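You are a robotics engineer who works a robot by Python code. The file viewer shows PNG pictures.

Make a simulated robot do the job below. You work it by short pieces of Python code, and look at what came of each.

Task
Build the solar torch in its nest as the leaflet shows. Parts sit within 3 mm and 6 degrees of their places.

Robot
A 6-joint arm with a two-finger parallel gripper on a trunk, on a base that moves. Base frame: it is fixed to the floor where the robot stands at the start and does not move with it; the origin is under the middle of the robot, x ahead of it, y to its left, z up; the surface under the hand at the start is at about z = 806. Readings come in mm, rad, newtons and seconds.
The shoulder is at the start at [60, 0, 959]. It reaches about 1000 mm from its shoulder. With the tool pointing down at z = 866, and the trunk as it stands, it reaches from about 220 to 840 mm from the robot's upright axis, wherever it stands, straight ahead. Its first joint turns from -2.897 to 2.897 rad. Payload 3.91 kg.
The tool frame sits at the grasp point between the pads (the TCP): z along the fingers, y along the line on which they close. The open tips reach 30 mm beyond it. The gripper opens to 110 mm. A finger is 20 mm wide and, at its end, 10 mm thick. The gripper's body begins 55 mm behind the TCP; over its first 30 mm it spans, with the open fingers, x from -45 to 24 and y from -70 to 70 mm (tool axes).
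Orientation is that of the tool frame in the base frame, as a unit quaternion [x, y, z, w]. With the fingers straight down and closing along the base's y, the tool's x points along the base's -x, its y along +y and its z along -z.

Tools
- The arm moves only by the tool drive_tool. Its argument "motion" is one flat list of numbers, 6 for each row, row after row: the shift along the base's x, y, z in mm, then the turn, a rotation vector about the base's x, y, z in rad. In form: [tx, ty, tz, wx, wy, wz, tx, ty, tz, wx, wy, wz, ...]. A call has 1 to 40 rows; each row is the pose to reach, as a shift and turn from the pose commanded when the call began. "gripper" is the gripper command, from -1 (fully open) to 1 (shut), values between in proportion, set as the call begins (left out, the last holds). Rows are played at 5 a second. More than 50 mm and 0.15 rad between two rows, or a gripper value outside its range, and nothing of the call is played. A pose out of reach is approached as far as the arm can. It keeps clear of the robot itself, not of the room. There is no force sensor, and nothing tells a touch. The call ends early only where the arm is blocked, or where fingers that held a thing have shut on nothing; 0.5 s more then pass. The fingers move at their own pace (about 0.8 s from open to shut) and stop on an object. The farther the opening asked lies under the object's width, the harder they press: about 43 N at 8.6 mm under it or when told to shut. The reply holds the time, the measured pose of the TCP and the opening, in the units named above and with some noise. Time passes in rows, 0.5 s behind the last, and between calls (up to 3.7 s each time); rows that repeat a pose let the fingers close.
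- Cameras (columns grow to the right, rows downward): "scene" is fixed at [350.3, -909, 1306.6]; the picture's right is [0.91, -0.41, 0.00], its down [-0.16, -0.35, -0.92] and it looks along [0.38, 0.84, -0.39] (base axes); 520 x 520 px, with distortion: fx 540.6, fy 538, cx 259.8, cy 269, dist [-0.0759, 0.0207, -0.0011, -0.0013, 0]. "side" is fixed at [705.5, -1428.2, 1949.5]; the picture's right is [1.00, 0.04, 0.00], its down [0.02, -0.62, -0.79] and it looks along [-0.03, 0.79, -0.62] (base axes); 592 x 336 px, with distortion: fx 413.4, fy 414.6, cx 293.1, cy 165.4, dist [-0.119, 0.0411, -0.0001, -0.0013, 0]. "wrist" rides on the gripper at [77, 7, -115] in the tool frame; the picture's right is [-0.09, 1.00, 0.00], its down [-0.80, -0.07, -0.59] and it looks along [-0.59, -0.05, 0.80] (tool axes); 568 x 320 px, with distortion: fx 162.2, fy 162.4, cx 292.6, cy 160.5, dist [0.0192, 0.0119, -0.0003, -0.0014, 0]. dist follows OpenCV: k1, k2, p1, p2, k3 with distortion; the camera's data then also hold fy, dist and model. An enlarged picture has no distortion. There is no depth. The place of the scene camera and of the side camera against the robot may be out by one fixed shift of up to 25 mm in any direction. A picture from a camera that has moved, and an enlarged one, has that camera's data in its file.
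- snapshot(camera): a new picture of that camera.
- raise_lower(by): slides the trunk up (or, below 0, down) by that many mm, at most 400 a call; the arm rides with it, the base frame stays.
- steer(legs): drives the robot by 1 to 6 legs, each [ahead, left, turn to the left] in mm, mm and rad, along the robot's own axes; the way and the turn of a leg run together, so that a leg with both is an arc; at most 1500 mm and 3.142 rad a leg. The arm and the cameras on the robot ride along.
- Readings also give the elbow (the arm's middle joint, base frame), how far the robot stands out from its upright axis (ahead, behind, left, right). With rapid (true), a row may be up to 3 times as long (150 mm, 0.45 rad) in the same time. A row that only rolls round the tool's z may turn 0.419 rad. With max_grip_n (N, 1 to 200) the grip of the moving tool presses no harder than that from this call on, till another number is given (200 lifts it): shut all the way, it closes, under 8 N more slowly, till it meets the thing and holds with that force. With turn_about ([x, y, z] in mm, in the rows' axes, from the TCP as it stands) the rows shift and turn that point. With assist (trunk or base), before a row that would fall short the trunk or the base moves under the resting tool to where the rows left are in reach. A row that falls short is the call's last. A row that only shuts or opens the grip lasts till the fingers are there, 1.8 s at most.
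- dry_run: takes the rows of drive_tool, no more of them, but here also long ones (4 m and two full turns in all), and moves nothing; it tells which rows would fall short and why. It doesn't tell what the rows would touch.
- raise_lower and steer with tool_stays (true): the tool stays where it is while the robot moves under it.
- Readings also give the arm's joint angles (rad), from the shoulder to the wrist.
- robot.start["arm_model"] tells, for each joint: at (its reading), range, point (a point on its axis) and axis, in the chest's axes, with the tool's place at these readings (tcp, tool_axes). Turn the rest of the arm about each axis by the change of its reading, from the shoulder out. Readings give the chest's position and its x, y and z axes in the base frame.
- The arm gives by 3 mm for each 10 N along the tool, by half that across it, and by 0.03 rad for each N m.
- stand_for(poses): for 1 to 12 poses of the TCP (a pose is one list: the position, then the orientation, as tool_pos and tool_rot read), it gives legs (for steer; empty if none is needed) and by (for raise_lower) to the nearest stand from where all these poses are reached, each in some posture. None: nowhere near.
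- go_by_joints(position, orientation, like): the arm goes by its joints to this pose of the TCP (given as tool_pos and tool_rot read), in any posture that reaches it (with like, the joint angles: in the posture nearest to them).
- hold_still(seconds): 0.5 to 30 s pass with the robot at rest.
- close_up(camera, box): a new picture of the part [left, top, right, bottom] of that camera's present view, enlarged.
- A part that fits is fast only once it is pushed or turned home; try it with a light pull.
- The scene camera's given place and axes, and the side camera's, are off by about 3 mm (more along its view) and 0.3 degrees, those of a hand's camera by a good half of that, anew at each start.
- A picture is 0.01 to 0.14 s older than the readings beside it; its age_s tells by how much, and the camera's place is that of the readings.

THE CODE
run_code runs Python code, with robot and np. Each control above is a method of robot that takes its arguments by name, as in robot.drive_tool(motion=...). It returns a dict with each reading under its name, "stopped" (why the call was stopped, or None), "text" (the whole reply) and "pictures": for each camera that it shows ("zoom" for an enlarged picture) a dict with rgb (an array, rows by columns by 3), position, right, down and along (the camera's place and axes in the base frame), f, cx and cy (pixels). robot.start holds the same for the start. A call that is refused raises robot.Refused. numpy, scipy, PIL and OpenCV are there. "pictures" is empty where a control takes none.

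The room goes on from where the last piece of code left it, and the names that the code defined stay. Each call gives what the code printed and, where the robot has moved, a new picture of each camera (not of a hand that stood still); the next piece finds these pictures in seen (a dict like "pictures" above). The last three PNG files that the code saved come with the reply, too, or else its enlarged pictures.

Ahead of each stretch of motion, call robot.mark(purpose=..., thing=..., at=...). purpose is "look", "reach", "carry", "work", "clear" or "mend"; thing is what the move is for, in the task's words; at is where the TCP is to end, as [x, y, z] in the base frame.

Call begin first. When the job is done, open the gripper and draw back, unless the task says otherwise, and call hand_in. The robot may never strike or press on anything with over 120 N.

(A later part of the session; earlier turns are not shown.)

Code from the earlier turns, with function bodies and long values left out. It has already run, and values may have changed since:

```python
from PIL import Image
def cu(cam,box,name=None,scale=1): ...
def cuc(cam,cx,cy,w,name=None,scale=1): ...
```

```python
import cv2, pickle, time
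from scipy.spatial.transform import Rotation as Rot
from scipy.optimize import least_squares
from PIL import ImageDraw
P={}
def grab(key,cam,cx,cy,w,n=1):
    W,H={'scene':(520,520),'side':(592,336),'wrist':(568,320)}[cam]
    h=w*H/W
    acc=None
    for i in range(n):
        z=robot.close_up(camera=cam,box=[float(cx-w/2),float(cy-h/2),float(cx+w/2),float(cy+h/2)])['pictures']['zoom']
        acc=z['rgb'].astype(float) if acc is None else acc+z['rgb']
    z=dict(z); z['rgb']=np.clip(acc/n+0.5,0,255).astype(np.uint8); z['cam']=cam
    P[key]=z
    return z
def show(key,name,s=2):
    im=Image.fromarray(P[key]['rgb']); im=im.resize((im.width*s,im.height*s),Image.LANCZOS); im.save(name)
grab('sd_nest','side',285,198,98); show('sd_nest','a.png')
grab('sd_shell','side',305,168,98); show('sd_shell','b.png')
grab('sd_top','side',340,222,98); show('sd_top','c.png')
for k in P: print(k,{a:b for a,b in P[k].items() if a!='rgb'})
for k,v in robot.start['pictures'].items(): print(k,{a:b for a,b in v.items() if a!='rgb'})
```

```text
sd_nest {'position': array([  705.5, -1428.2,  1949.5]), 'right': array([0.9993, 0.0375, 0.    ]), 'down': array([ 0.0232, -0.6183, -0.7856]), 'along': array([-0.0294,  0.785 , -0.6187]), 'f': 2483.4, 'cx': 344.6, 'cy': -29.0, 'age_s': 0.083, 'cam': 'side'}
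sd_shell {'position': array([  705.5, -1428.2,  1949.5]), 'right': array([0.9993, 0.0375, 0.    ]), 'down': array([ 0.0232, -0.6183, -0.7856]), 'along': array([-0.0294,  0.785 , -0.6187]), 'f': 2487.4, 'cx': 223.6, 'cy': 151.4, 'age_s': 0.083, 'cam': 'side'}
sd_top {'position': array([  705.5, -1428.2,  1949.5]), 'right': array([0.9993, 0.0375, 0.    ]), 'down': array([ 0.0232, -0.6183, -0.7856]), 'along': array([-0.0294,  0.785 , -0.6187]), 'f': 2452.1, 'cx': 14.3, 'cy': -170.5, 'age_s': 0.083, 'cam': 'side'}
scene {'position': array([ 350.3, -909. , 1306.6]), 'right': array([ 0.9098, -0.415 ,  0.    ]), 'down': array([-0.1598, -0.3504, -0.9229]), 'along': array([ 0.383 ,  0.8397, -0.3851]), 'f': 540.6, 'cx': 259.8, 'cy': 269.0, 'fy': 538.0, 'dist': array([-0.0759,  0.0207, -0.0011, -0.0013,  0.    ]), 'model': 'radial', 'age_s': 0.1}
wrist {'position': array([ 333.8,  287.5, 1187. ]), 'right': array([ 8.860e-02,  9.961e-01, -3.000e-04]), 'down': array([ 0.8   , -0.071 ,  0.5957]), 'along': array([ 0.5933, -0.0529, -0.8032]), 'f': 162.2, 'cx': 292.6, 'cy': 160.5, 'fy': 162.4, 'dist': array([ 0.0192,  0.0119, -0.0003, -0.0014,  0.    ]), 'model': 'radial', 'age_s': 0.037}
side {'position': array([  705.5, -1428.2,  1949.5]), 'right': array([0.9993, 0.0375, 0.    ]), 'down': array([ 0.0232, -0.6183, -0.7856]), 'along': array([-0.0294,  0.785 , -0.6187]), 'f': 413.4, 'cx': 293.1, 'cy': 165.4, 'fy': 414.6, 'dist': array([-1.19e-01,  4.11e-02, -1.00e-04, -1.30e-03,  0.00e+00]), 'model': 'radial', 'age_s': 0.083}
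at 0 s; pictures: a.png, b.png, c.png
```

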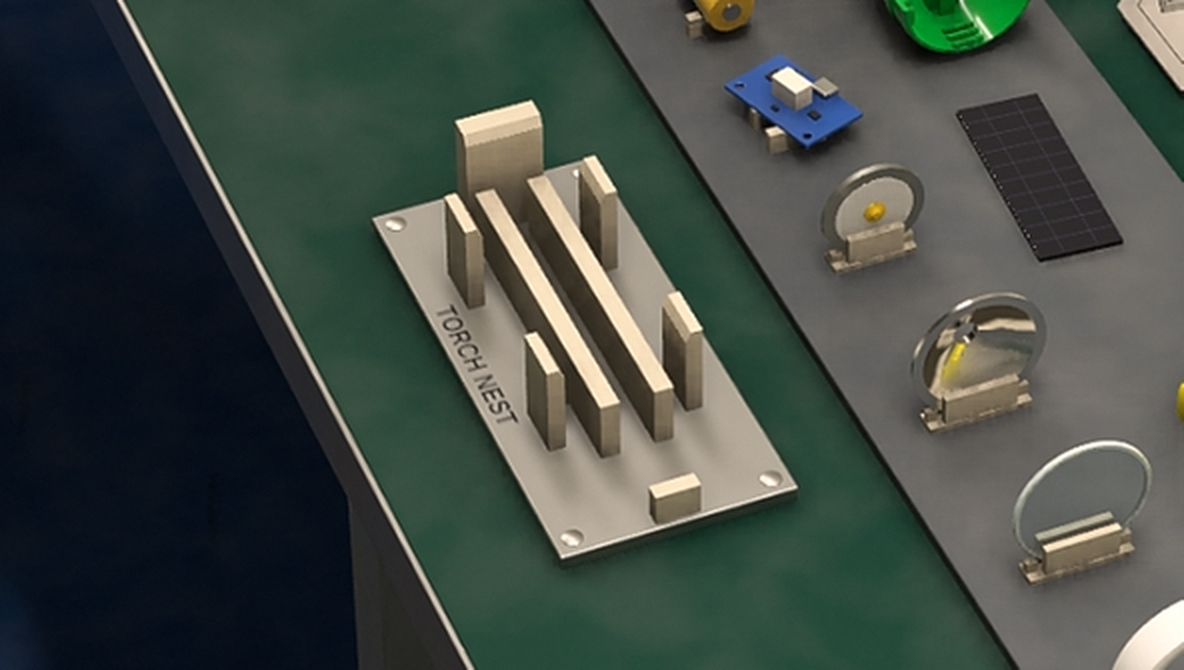

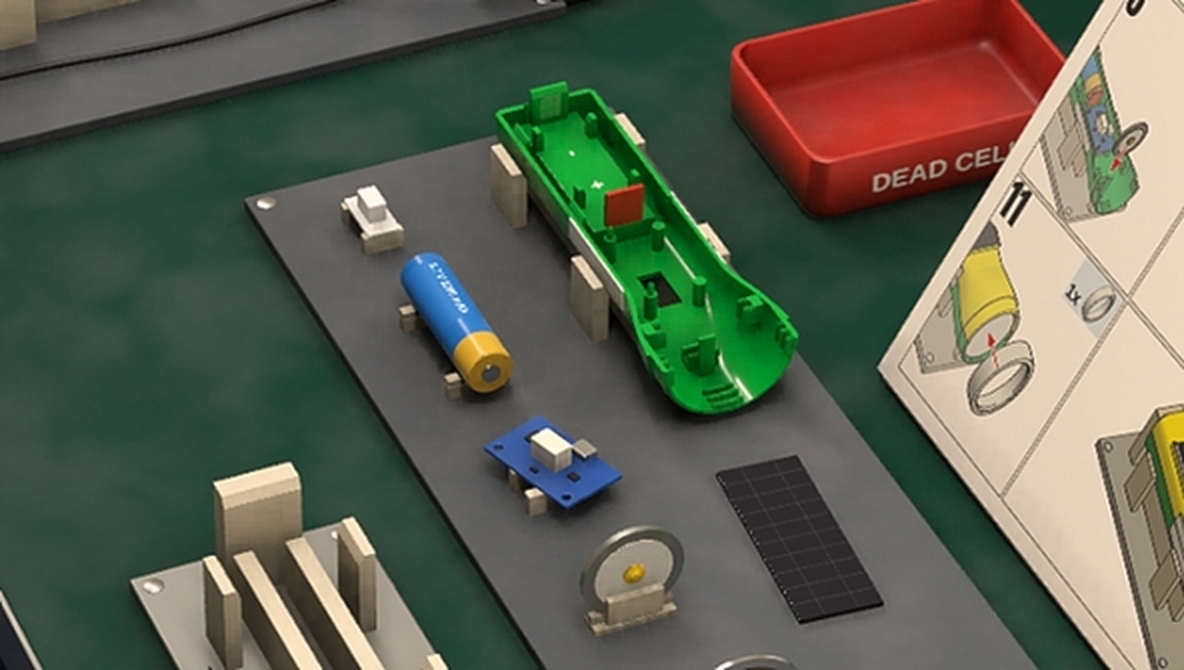

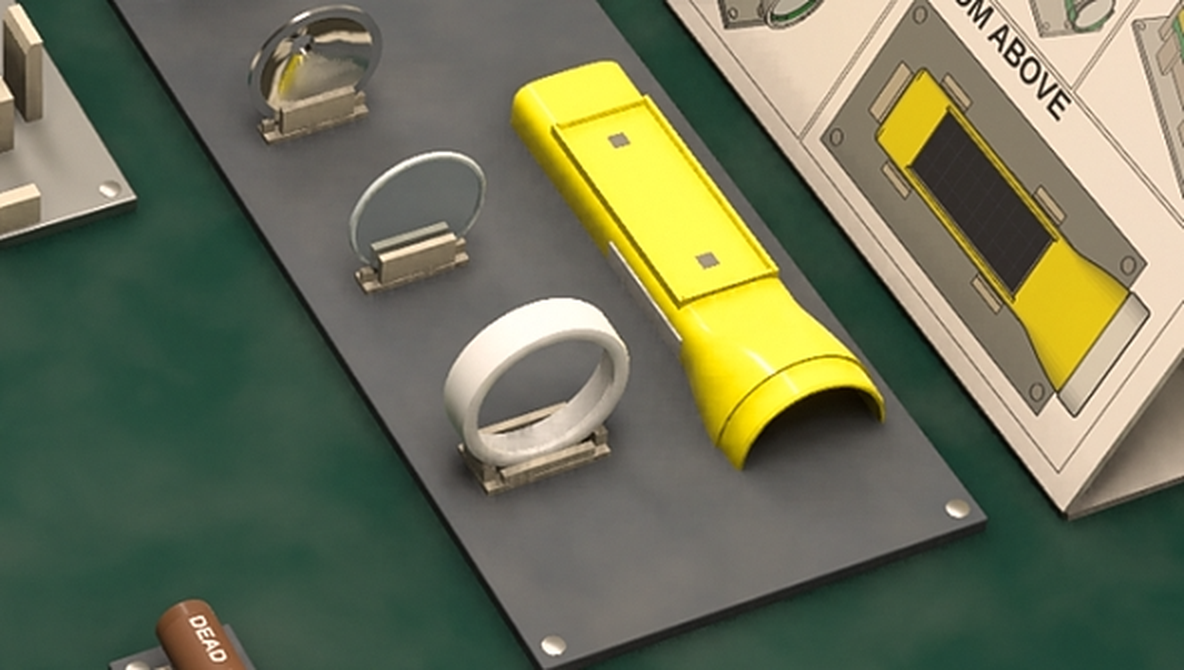

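```python
grab('sc_shell','scene',232,298,86,4); grab('sc_cell','scene',212,315,86,4); grab('sc_nest','scene',230,365,120,4)
grab('sc_led','scene',295,342,86,4); grab('sc_lens','scene',375,372,86,4); grab('sc_ring','scene',405,372,86,4)
grab('sc_trayL','scene',185,300,86,4); grab('sc_trayR','scene',435,400,86,4)
grab('sc_nestA','scene',212,360,86,4); grab('sc_nestB','scene',250,372,86,4)
grab('sc_hand0','scene',50,160,86,4); grab('sd_hand0','side',240,80,98,4)
def ray(z,uv,s=2):
    if isinstance(z,str): z=P[z]
    u=(uv[0]+0.5)/s-0.5; v=(uv[1]+0.5)/s-0.5
    d=z['along']+z['right']*(u-z['cx'])/z['f']+z['down']*(v-z['cy'])/z['f']
    return np.array(z['position'],float),d/np.linalg.norm(d)
def tri(*obs):
    A=np.zeros((3,3));b=np.zeros(3);rs=[]
    for k,uv in obs:
        o,d=ray(k,uv);M=np.eye(3)-np.outer(d,d);A+=M;b+=M@o;rs.append((o,M))
    X=np.linalg.solve(A,b)
    return X,[float(np.linalg.norm(M@(X-o))) for o,M in rs]
def onz(k,uv,zz):
    o,d=ray(k,uv);return o+d*(zz-o[2])/d[2]
np.set_printoptions(precision=2,suppress=True,linewidth=150)
for n,a,b in [('screw tail near',('sc_nest',(84,494)),('sd_nest',(395,224))),('screw head near',('sc_nest',(714,828)),('sd_nest',(572,538))),('screw head far',('sc_nest',(961,655)),('sd_nest',(771,478))),
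 ('corner',('sc_nest',(37,499)),('sd_nest',(372,218))),('corner',('sc_nest',(719,864)),('sd_nest',(562,558))),('corner',('sc_nest',(1012,657)),('sd_nest',(797,488))),
 ('panel',('sc_led',(175,280)),('sd_nest',(957,111))),('panel',('sc_led',(306,216)),('sd_nest',(1037,94))),('panel',('sc_led',(691,395)),('sd_nest',(1123,239))),('panel',('sc_led',(560,463)),('sd_nest',(1040,258)))]:
    print(n,*tri(a,b))
show('sc_trayL','a.png');show('sc_trayR','b.png');show('sc_hand0','c.png')
```

```text
screw tail near [ 553.37 -130.54  800.06] [1.3005704003321132, 1.3005704003321168]
screw head near [ 624.2 -282.6  800.1] [0.6538684201321779, 0.6538684201320748]
screw head far [ 688.17 -253.47  800.75] [0.424444720767458, 0.4244447207675127]
corner [ 544.86 -125.98  798.51] [1.2799349389142958, 1.279934938914335]
corner [ 621.44 -290.82  798.91] [0.4983304611489901, 0.49833046114891943]
corner [ 696.83 -257.69  800.54] [0.3549718861283422, 0.3549718861280912]
panel [749.8  -65.56 802.91] [1.1347761461545476, 1.1347761461544024]
panel [778.51 -55.8  803.68] [1.2133225042065574, 1.2133225042066462]
panel [ 807.22 -134.03  803.66] [0.48609542577459863, 0.48609542577448395]
panel [ 778.23 -144.6   803.61] [0.7111447060351206, 0.7111447060351315]
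at 0 s; pictures: a.png, b.png, c.png
```

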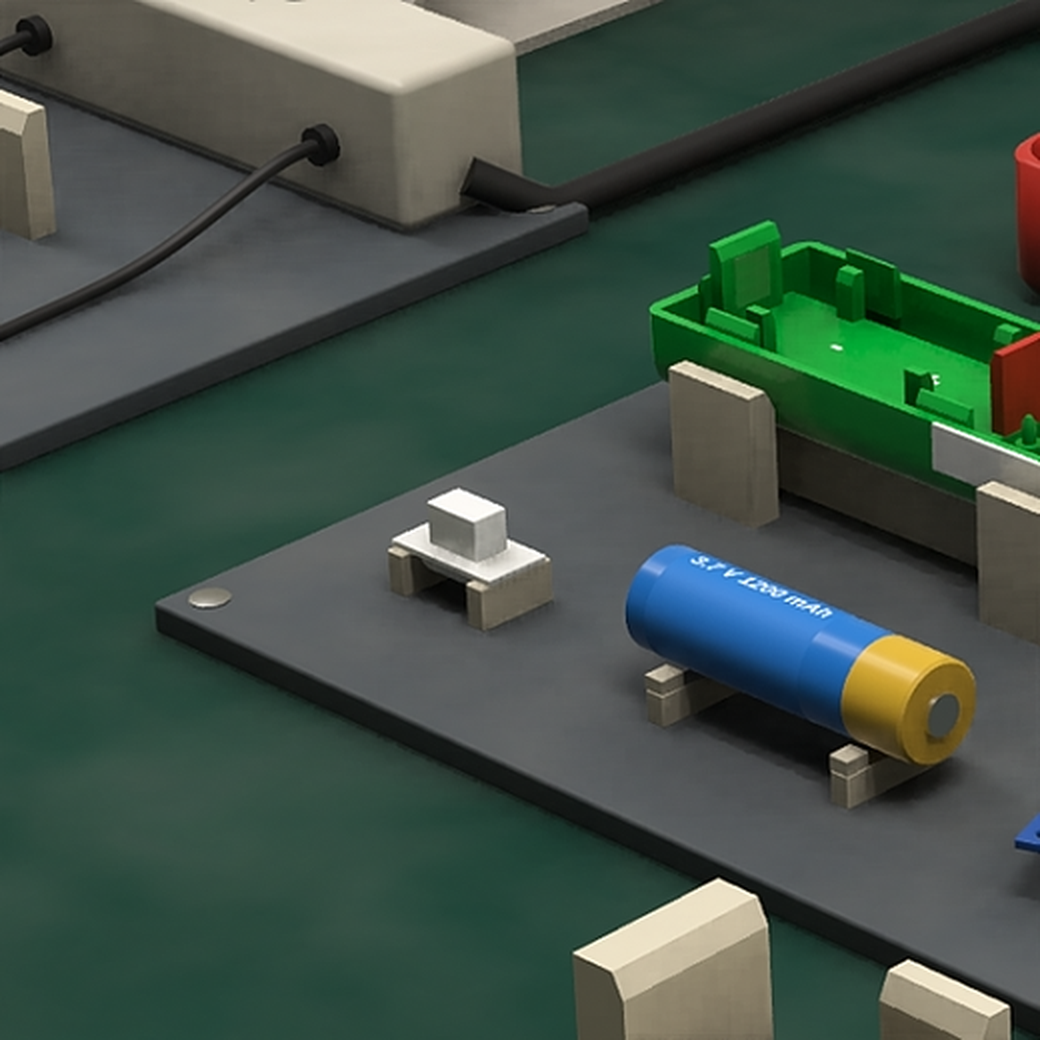

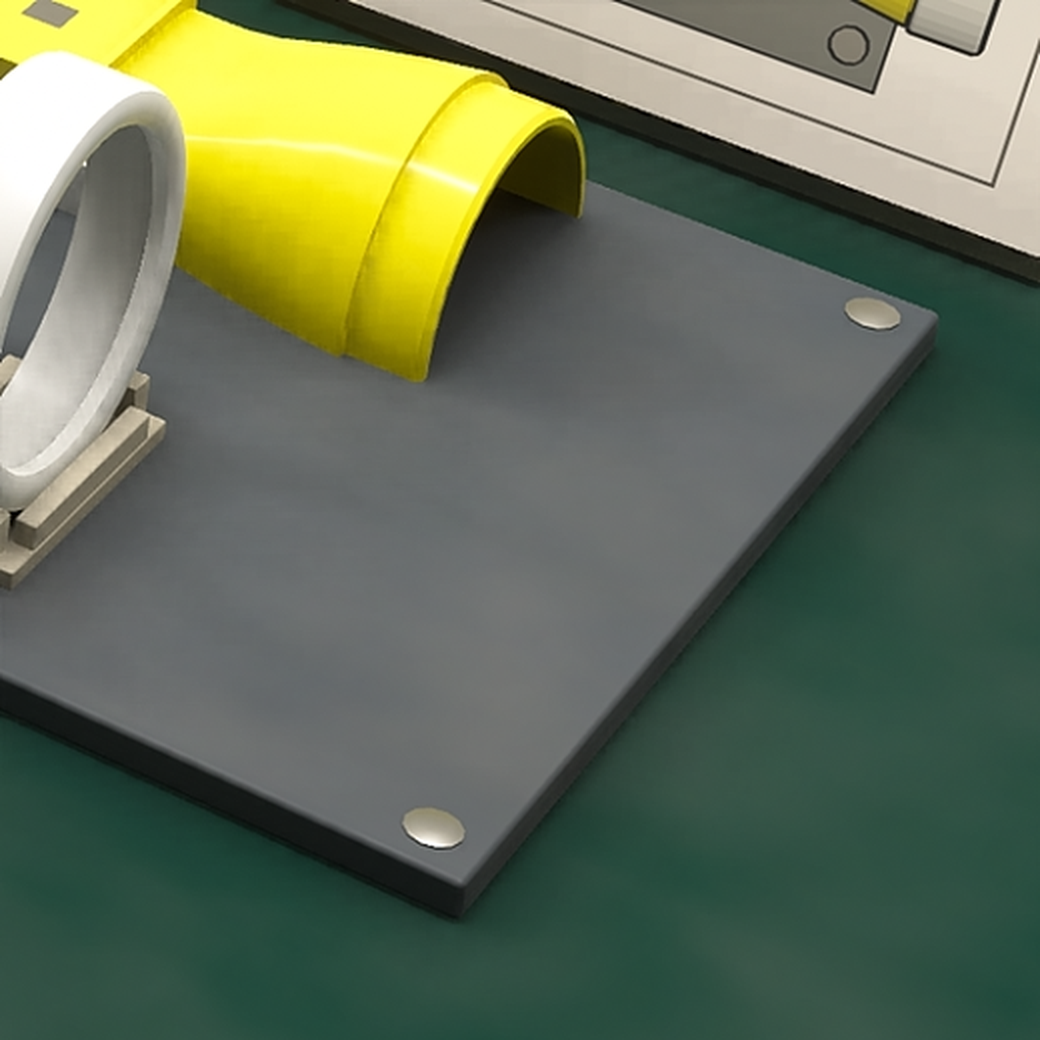

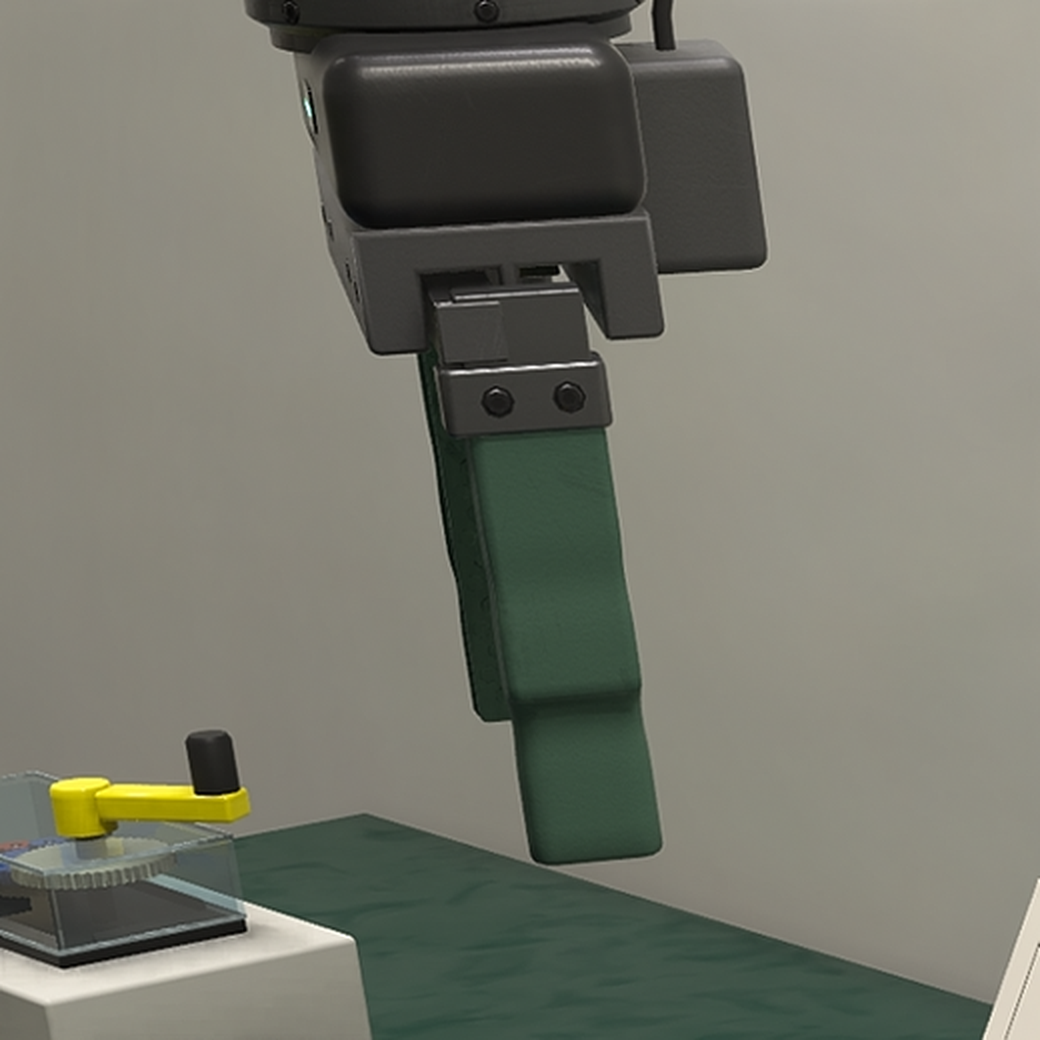

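```python
grab('w0_nest','wrist',140,170,95,4); show('w0_nest','a.png')
grab('w0_f1','wrist',220,155,120,4); show('w0_f1','b.png')
show('sd_hand0','c.png')
print({a:b for a,b in P['w0_nest'].items() if a!='rgb'})
```

```text
{'position': array([ 333.8,  287.5, 1187. ]), 'right': array([ 0.09,  1.  , -0.  ]), 'down': array([ 0.8 , -0.07,  0.6 ]), 'along': array([ 0.59, -0.05, -0.8 ]), 'f': 979.3, 'cx': 1170.1, 'cy': 102.9, 'age_s': 0.037, 'cam': 'wrist'}
at 0 s; pictures: a.png, b.png, c.png
```

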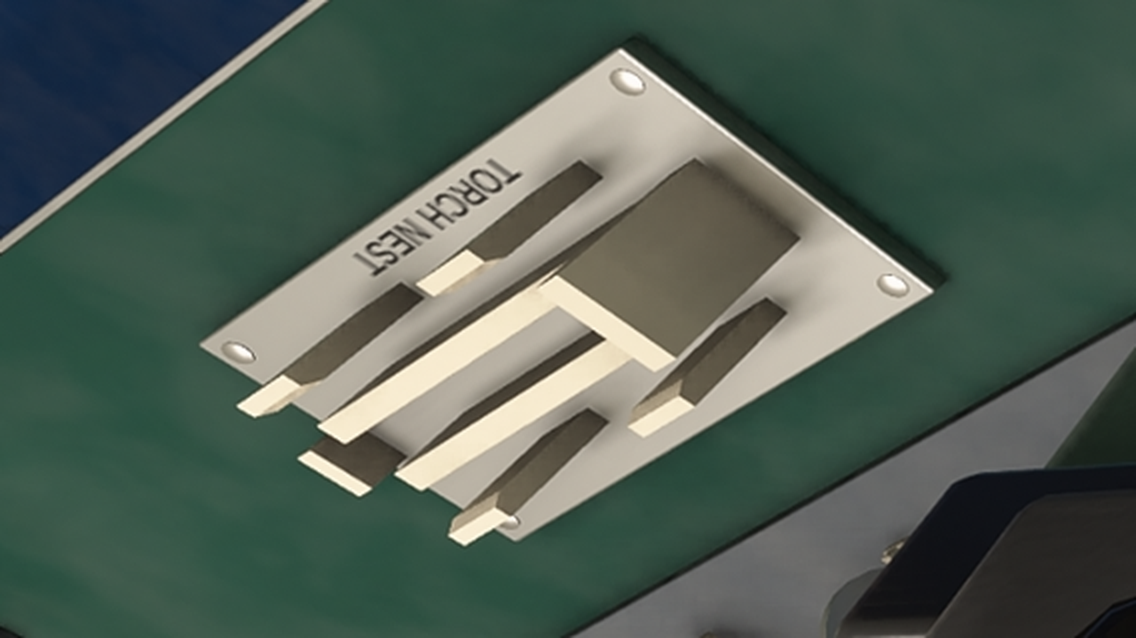

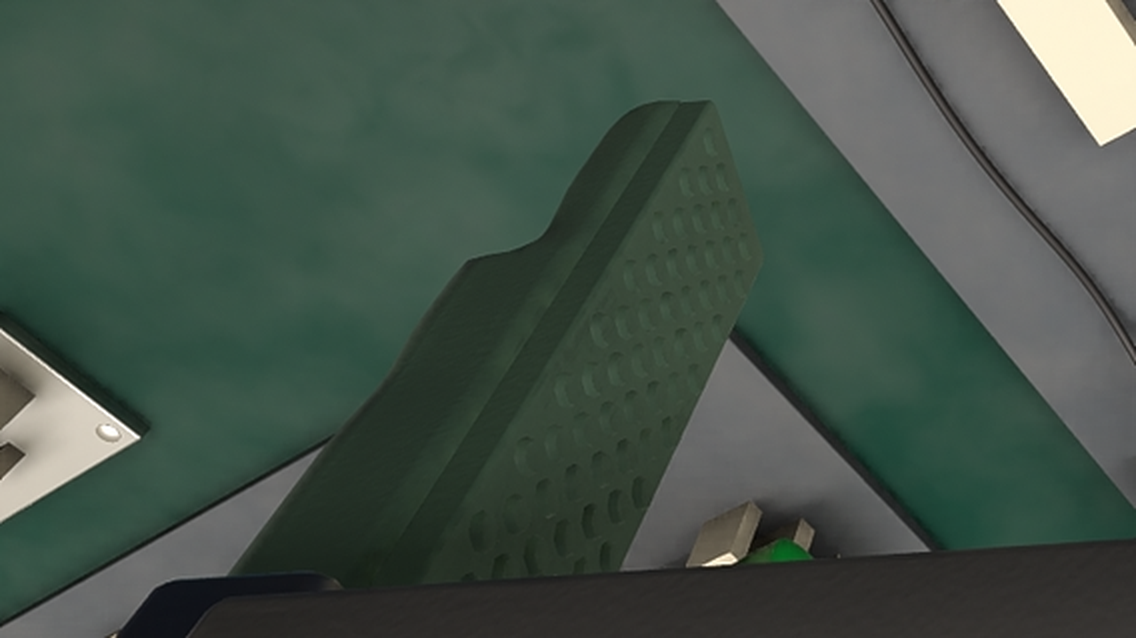

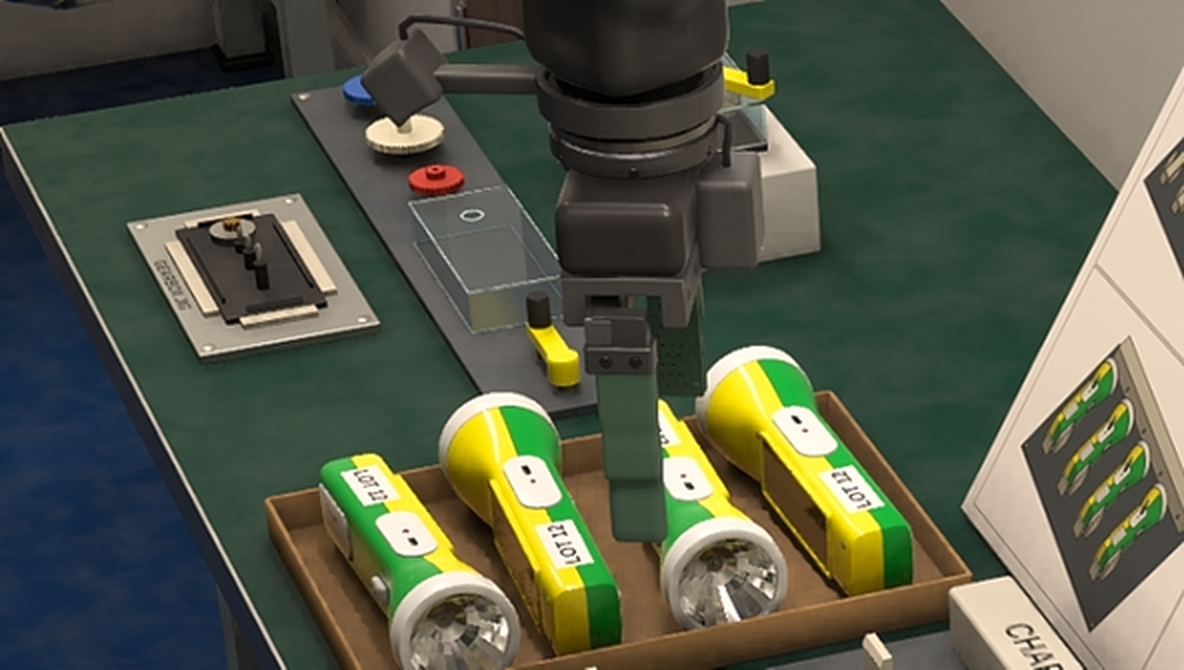

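```python
def Rz(a): return np.array([[np.cos(a),-np.sin(a),0],[np.sin(a),np.cos(a),0],[0,0,1.]])
c1=onz('sc_nest',(37,499),800);c2=onz('sc_nest',(719,864),800);c3=onz('sc_nest',(1012,657),800)
yaw=np.arctan2(*(c2-c1)[[1,0]]);print(np.degrees(yaw),np.degrees(np.arctan2(*(c3-c2)[[1,0]])),np.linalg.norm(c2-c1),np.linalg.norm(c3-c2))
O=(c1+c3)/2;R0=Rz(yaw);print(O)
def vert(k,bot,top,z0):
    B=onz(k,bot,z0);o,d=ray(k,top);t=((B-o)[:2]@d[:2])/(d[:2]@d[:2]);return B,(o+t*d)[2]-z0
for n,b,t in [('stop',(186,463),(174,267)),('p1',(220,535),(212,380)),('p1',(293,572),(285,418)),('p2',(498,680),(494,520)),('p2',(579,722),(575,560)),('p2i',(599,709),(596,566)),('r',(673,707),(671,600)),('r',(694,693),(694,587)),('r',(740,661),(739,557)),('r',(762,648),(761,544)),('hb',(834,768),(834,713)),('hb',(890,728),(890,674)),('hb',(811,757),(811,703))]:
    B,h=vert('sc_nest',b,t,800);print(n,R0.T@(B-O),round(h,1))
for n,uv,h in [('stop',(276,214),49),('stop',(200,279),49),('stop',(303,225),49),('stop',(211,301),45),('rail',(305,348),25),('rail',(328,336),25),('pf',(411,272),37),('pf',(485,305),37),('pf',(473,312),37),('pf',(692,400),37),('pf',(773,436),37)]:
    print(n,R0.T@(onz('sc_nest',uv,800+h)-O))
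for uv in [(621,48),(933,291),(201,344),(516,541)]: print(onz('w0_nest',uv,811))
print(c1,c2,c3)
r=robot.snapshot(camera='wrist');print(r.keys(),r['text'])
```

```text
-65.05185422228907 24.59159653283876 182.21379224047084 83.97275385297851
[ 620.66 -191.31  800.  ]
stop [-78.52 -13.35   0.  ] 45.7
p1 [-53.8  -27.06   0.  ] 35.5
p1 [-33.33 -26.76   0.  ] 35.0
p2 [ 22.3  -26.94   0.  ] 35.3
p2 [ 43.02 -26.85   0.  ] 35.4
p2i [ 43.07 -21.4    0.  ] 31.4
r [ 53.14 -11.95   0.  ] 23.6
r [53.17 -6.05  0.  ] 23.5
r [52.93  7.39  0.  ] 23.2
r [53.32 13.35  0.  ] 23.3
hb [88.17 -6.97  0.  ] 12.0
hb [88.15  9.27  0.  ] 11.9
hb [82.8  -7.13  0.  ] 11.8
stop [-74.38  10.77  49.  ]
stop [-66.75 -17.21  49.  ]
stop [-66.95  11.16  49.  ]
stop [-64.   -17.09  45.  ]
rail [-61.77   5.4   25.  ]
rail [-61.62  11.73  25.  ]
pf [-52.06  26.52  37.  ]
pf [-31.46  26.76  37.  ]
pf [-31.37  23.2   37.  ]
pf [24.09 26.65 37.  ]
pf [44.47 26.92 37.  ]
[ 532.98 -119.73  811.  ]
[606.75 -85.92 811.  ]
[ 606.91 -278.78  811.  ]
[ 681.03 -245.05  811.  ]
[ 544.06 -126.18  800.  ] [ 620.91 -291.39  800.  ] [ 697.27 -256.44  800.  ]
dict_keys(['stopped', 'text', 'taken', 'pictures']) taken
at 0 s; pictures: none, as the robot has not moved
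```

```python
def crop(key,box,name,k=3,grid=20,gamma=1.0,draw=None):
    # box in 2x coordinates; output k times the 2x scale, ticks labelled in 2x coordinates
    z=P[key];x0,y0,x1,y1=box
    W,H=int((x1-x0)*k),int((y1-y0)*k)
    M=np.array([[1/(2*k),0,(x0+0.5)/2-0.5],[0,1/(2*k),(y0+0.5)/2-0.5]])
    a=cv2.warpAffine(z['rgb'],M,(W,H),flags=cv2.INTER_CUBIC|cv2.WARP_INVERSE_MAP)
    if gamma!=1: a=(255*(a/255.)**gamma).astype(np.uint8)
    a=np.ascontiguousarray(a)
    if draw:
        for pts,col in draw:
            q=((np.asarray(pts)+0.5)*2-0.5-[x0,y0])*k
            if np.abs(q).max()>2e4: continue
            if len(q)==1: cv2.circle(a,tuple(int(t) for t in np.round(q[0]*16)),24,col,-1,cv2.LINE_AA,4)
            else: cv2.polylines(a,[np.round(q*16).astype(np.int32)],False,col,1,cv2.LINE_AA,4)
    im=Image.fromarray(a);d=ImageDraw.Draw(im)
    if grid:
        for x in range(int(np.ceil(x0/grid)*grid),int(x1),grid):
            d.line([((x-x0)*k,0),((x-x0)*k,8)],fill=(255,255,0));d.text(((x-x0)*k+2,8),str(x),fill=(255,255,0))
        for y in range(int(np.ceil(y0/grid)*grid),int(y1),grid):
            d.line([(0,(y-y0)*k),(8,(y-y0)*k)],fill=(255,255,0));d.text((10,(y-y0)*k-5),str(y),fill=(255,255,0))
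    if name: im.save(name)
    return im
crop('sc_shell',(620,430,1000,750),'a.png',3,gamma=0.75)
crop('sc_shell',(70,230,450,500),'b.png',3,gamma=0.75)
crop('sd_shell',(570,170,820,430),'c.png',4,gamma=0.75)
```

```text
at 0 s; pictures: a.png, b.png, c.png
```

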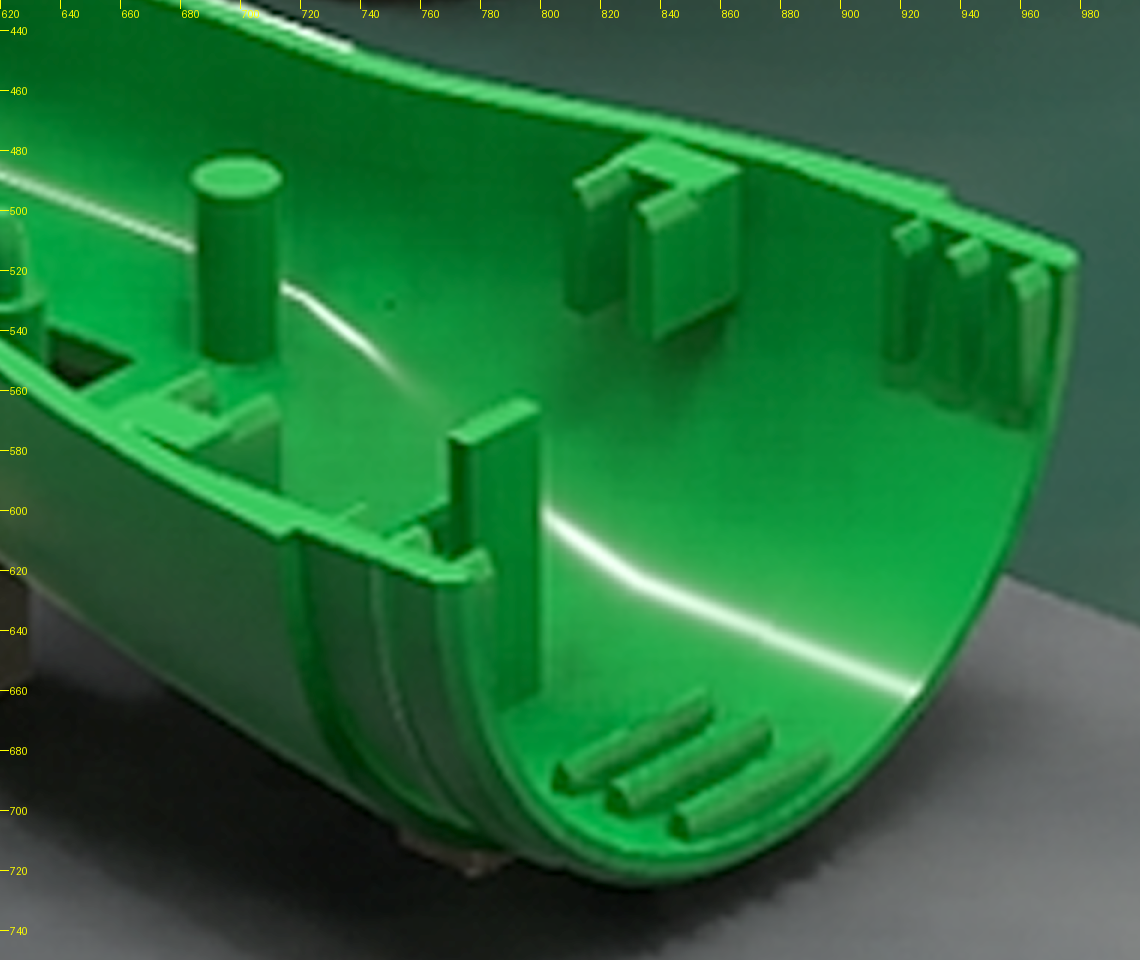

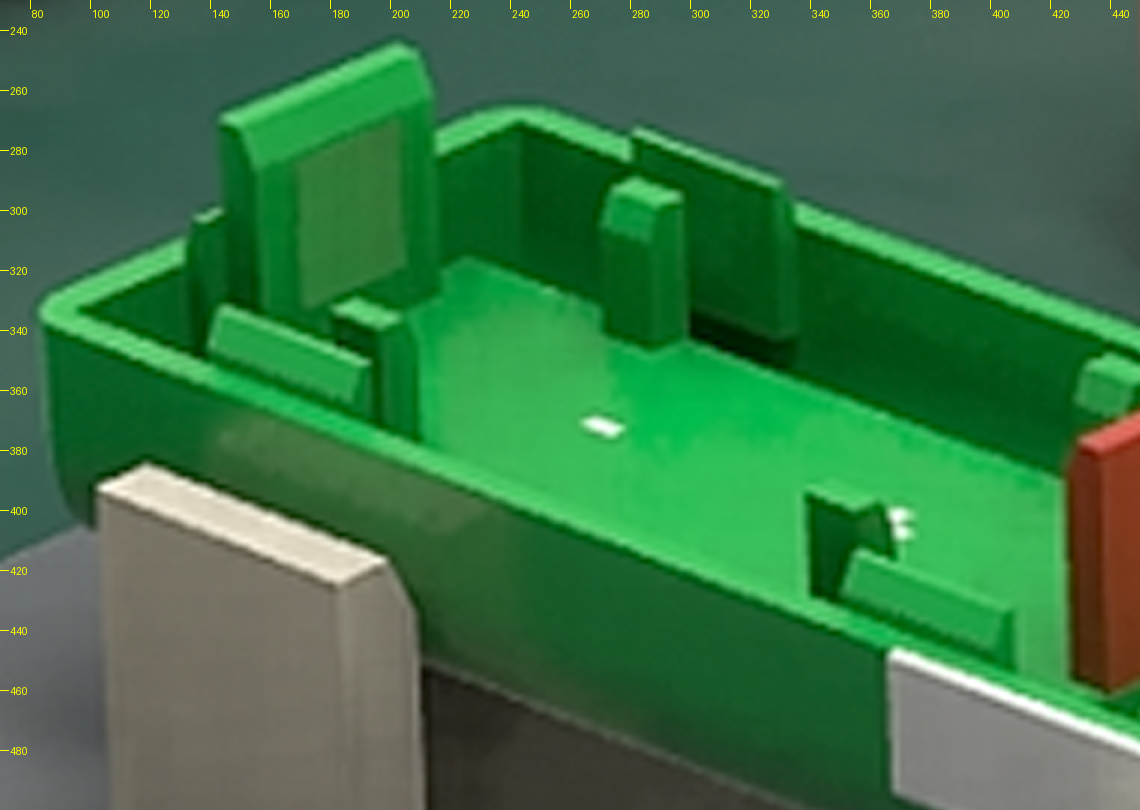

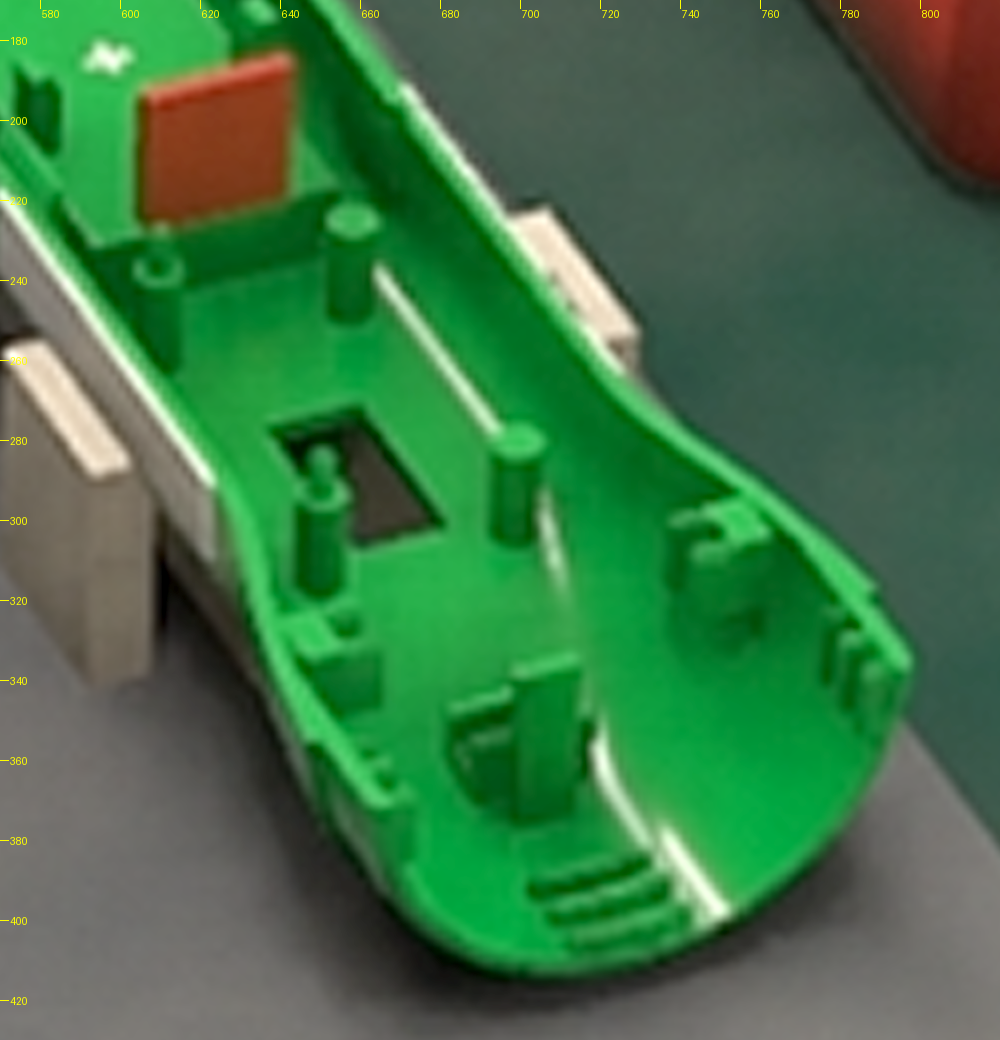

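```python
grab('lf_12','scene',352,212,86,4);grab('lf_34','scene',425,230,86,4);grab('lf_45','scene',477,245,86,4);grab('lf_67','scene',332,268,86,4);grab('lf_78','scene',395,272,86,4);grab('lf_9','scene',455,292,86,4);grab('lf_top','scene',440,335,90,4)
crop('lf_34',(180,470,520,750),'a.png',3.3)
crop('lf_67',(200,220,450,480),'b.png',4)
crop('lf_78',(480,460,710,680),'c.png',4.5)
```

```text
at 0 s; pictures: a.png, b.png, c.png
```

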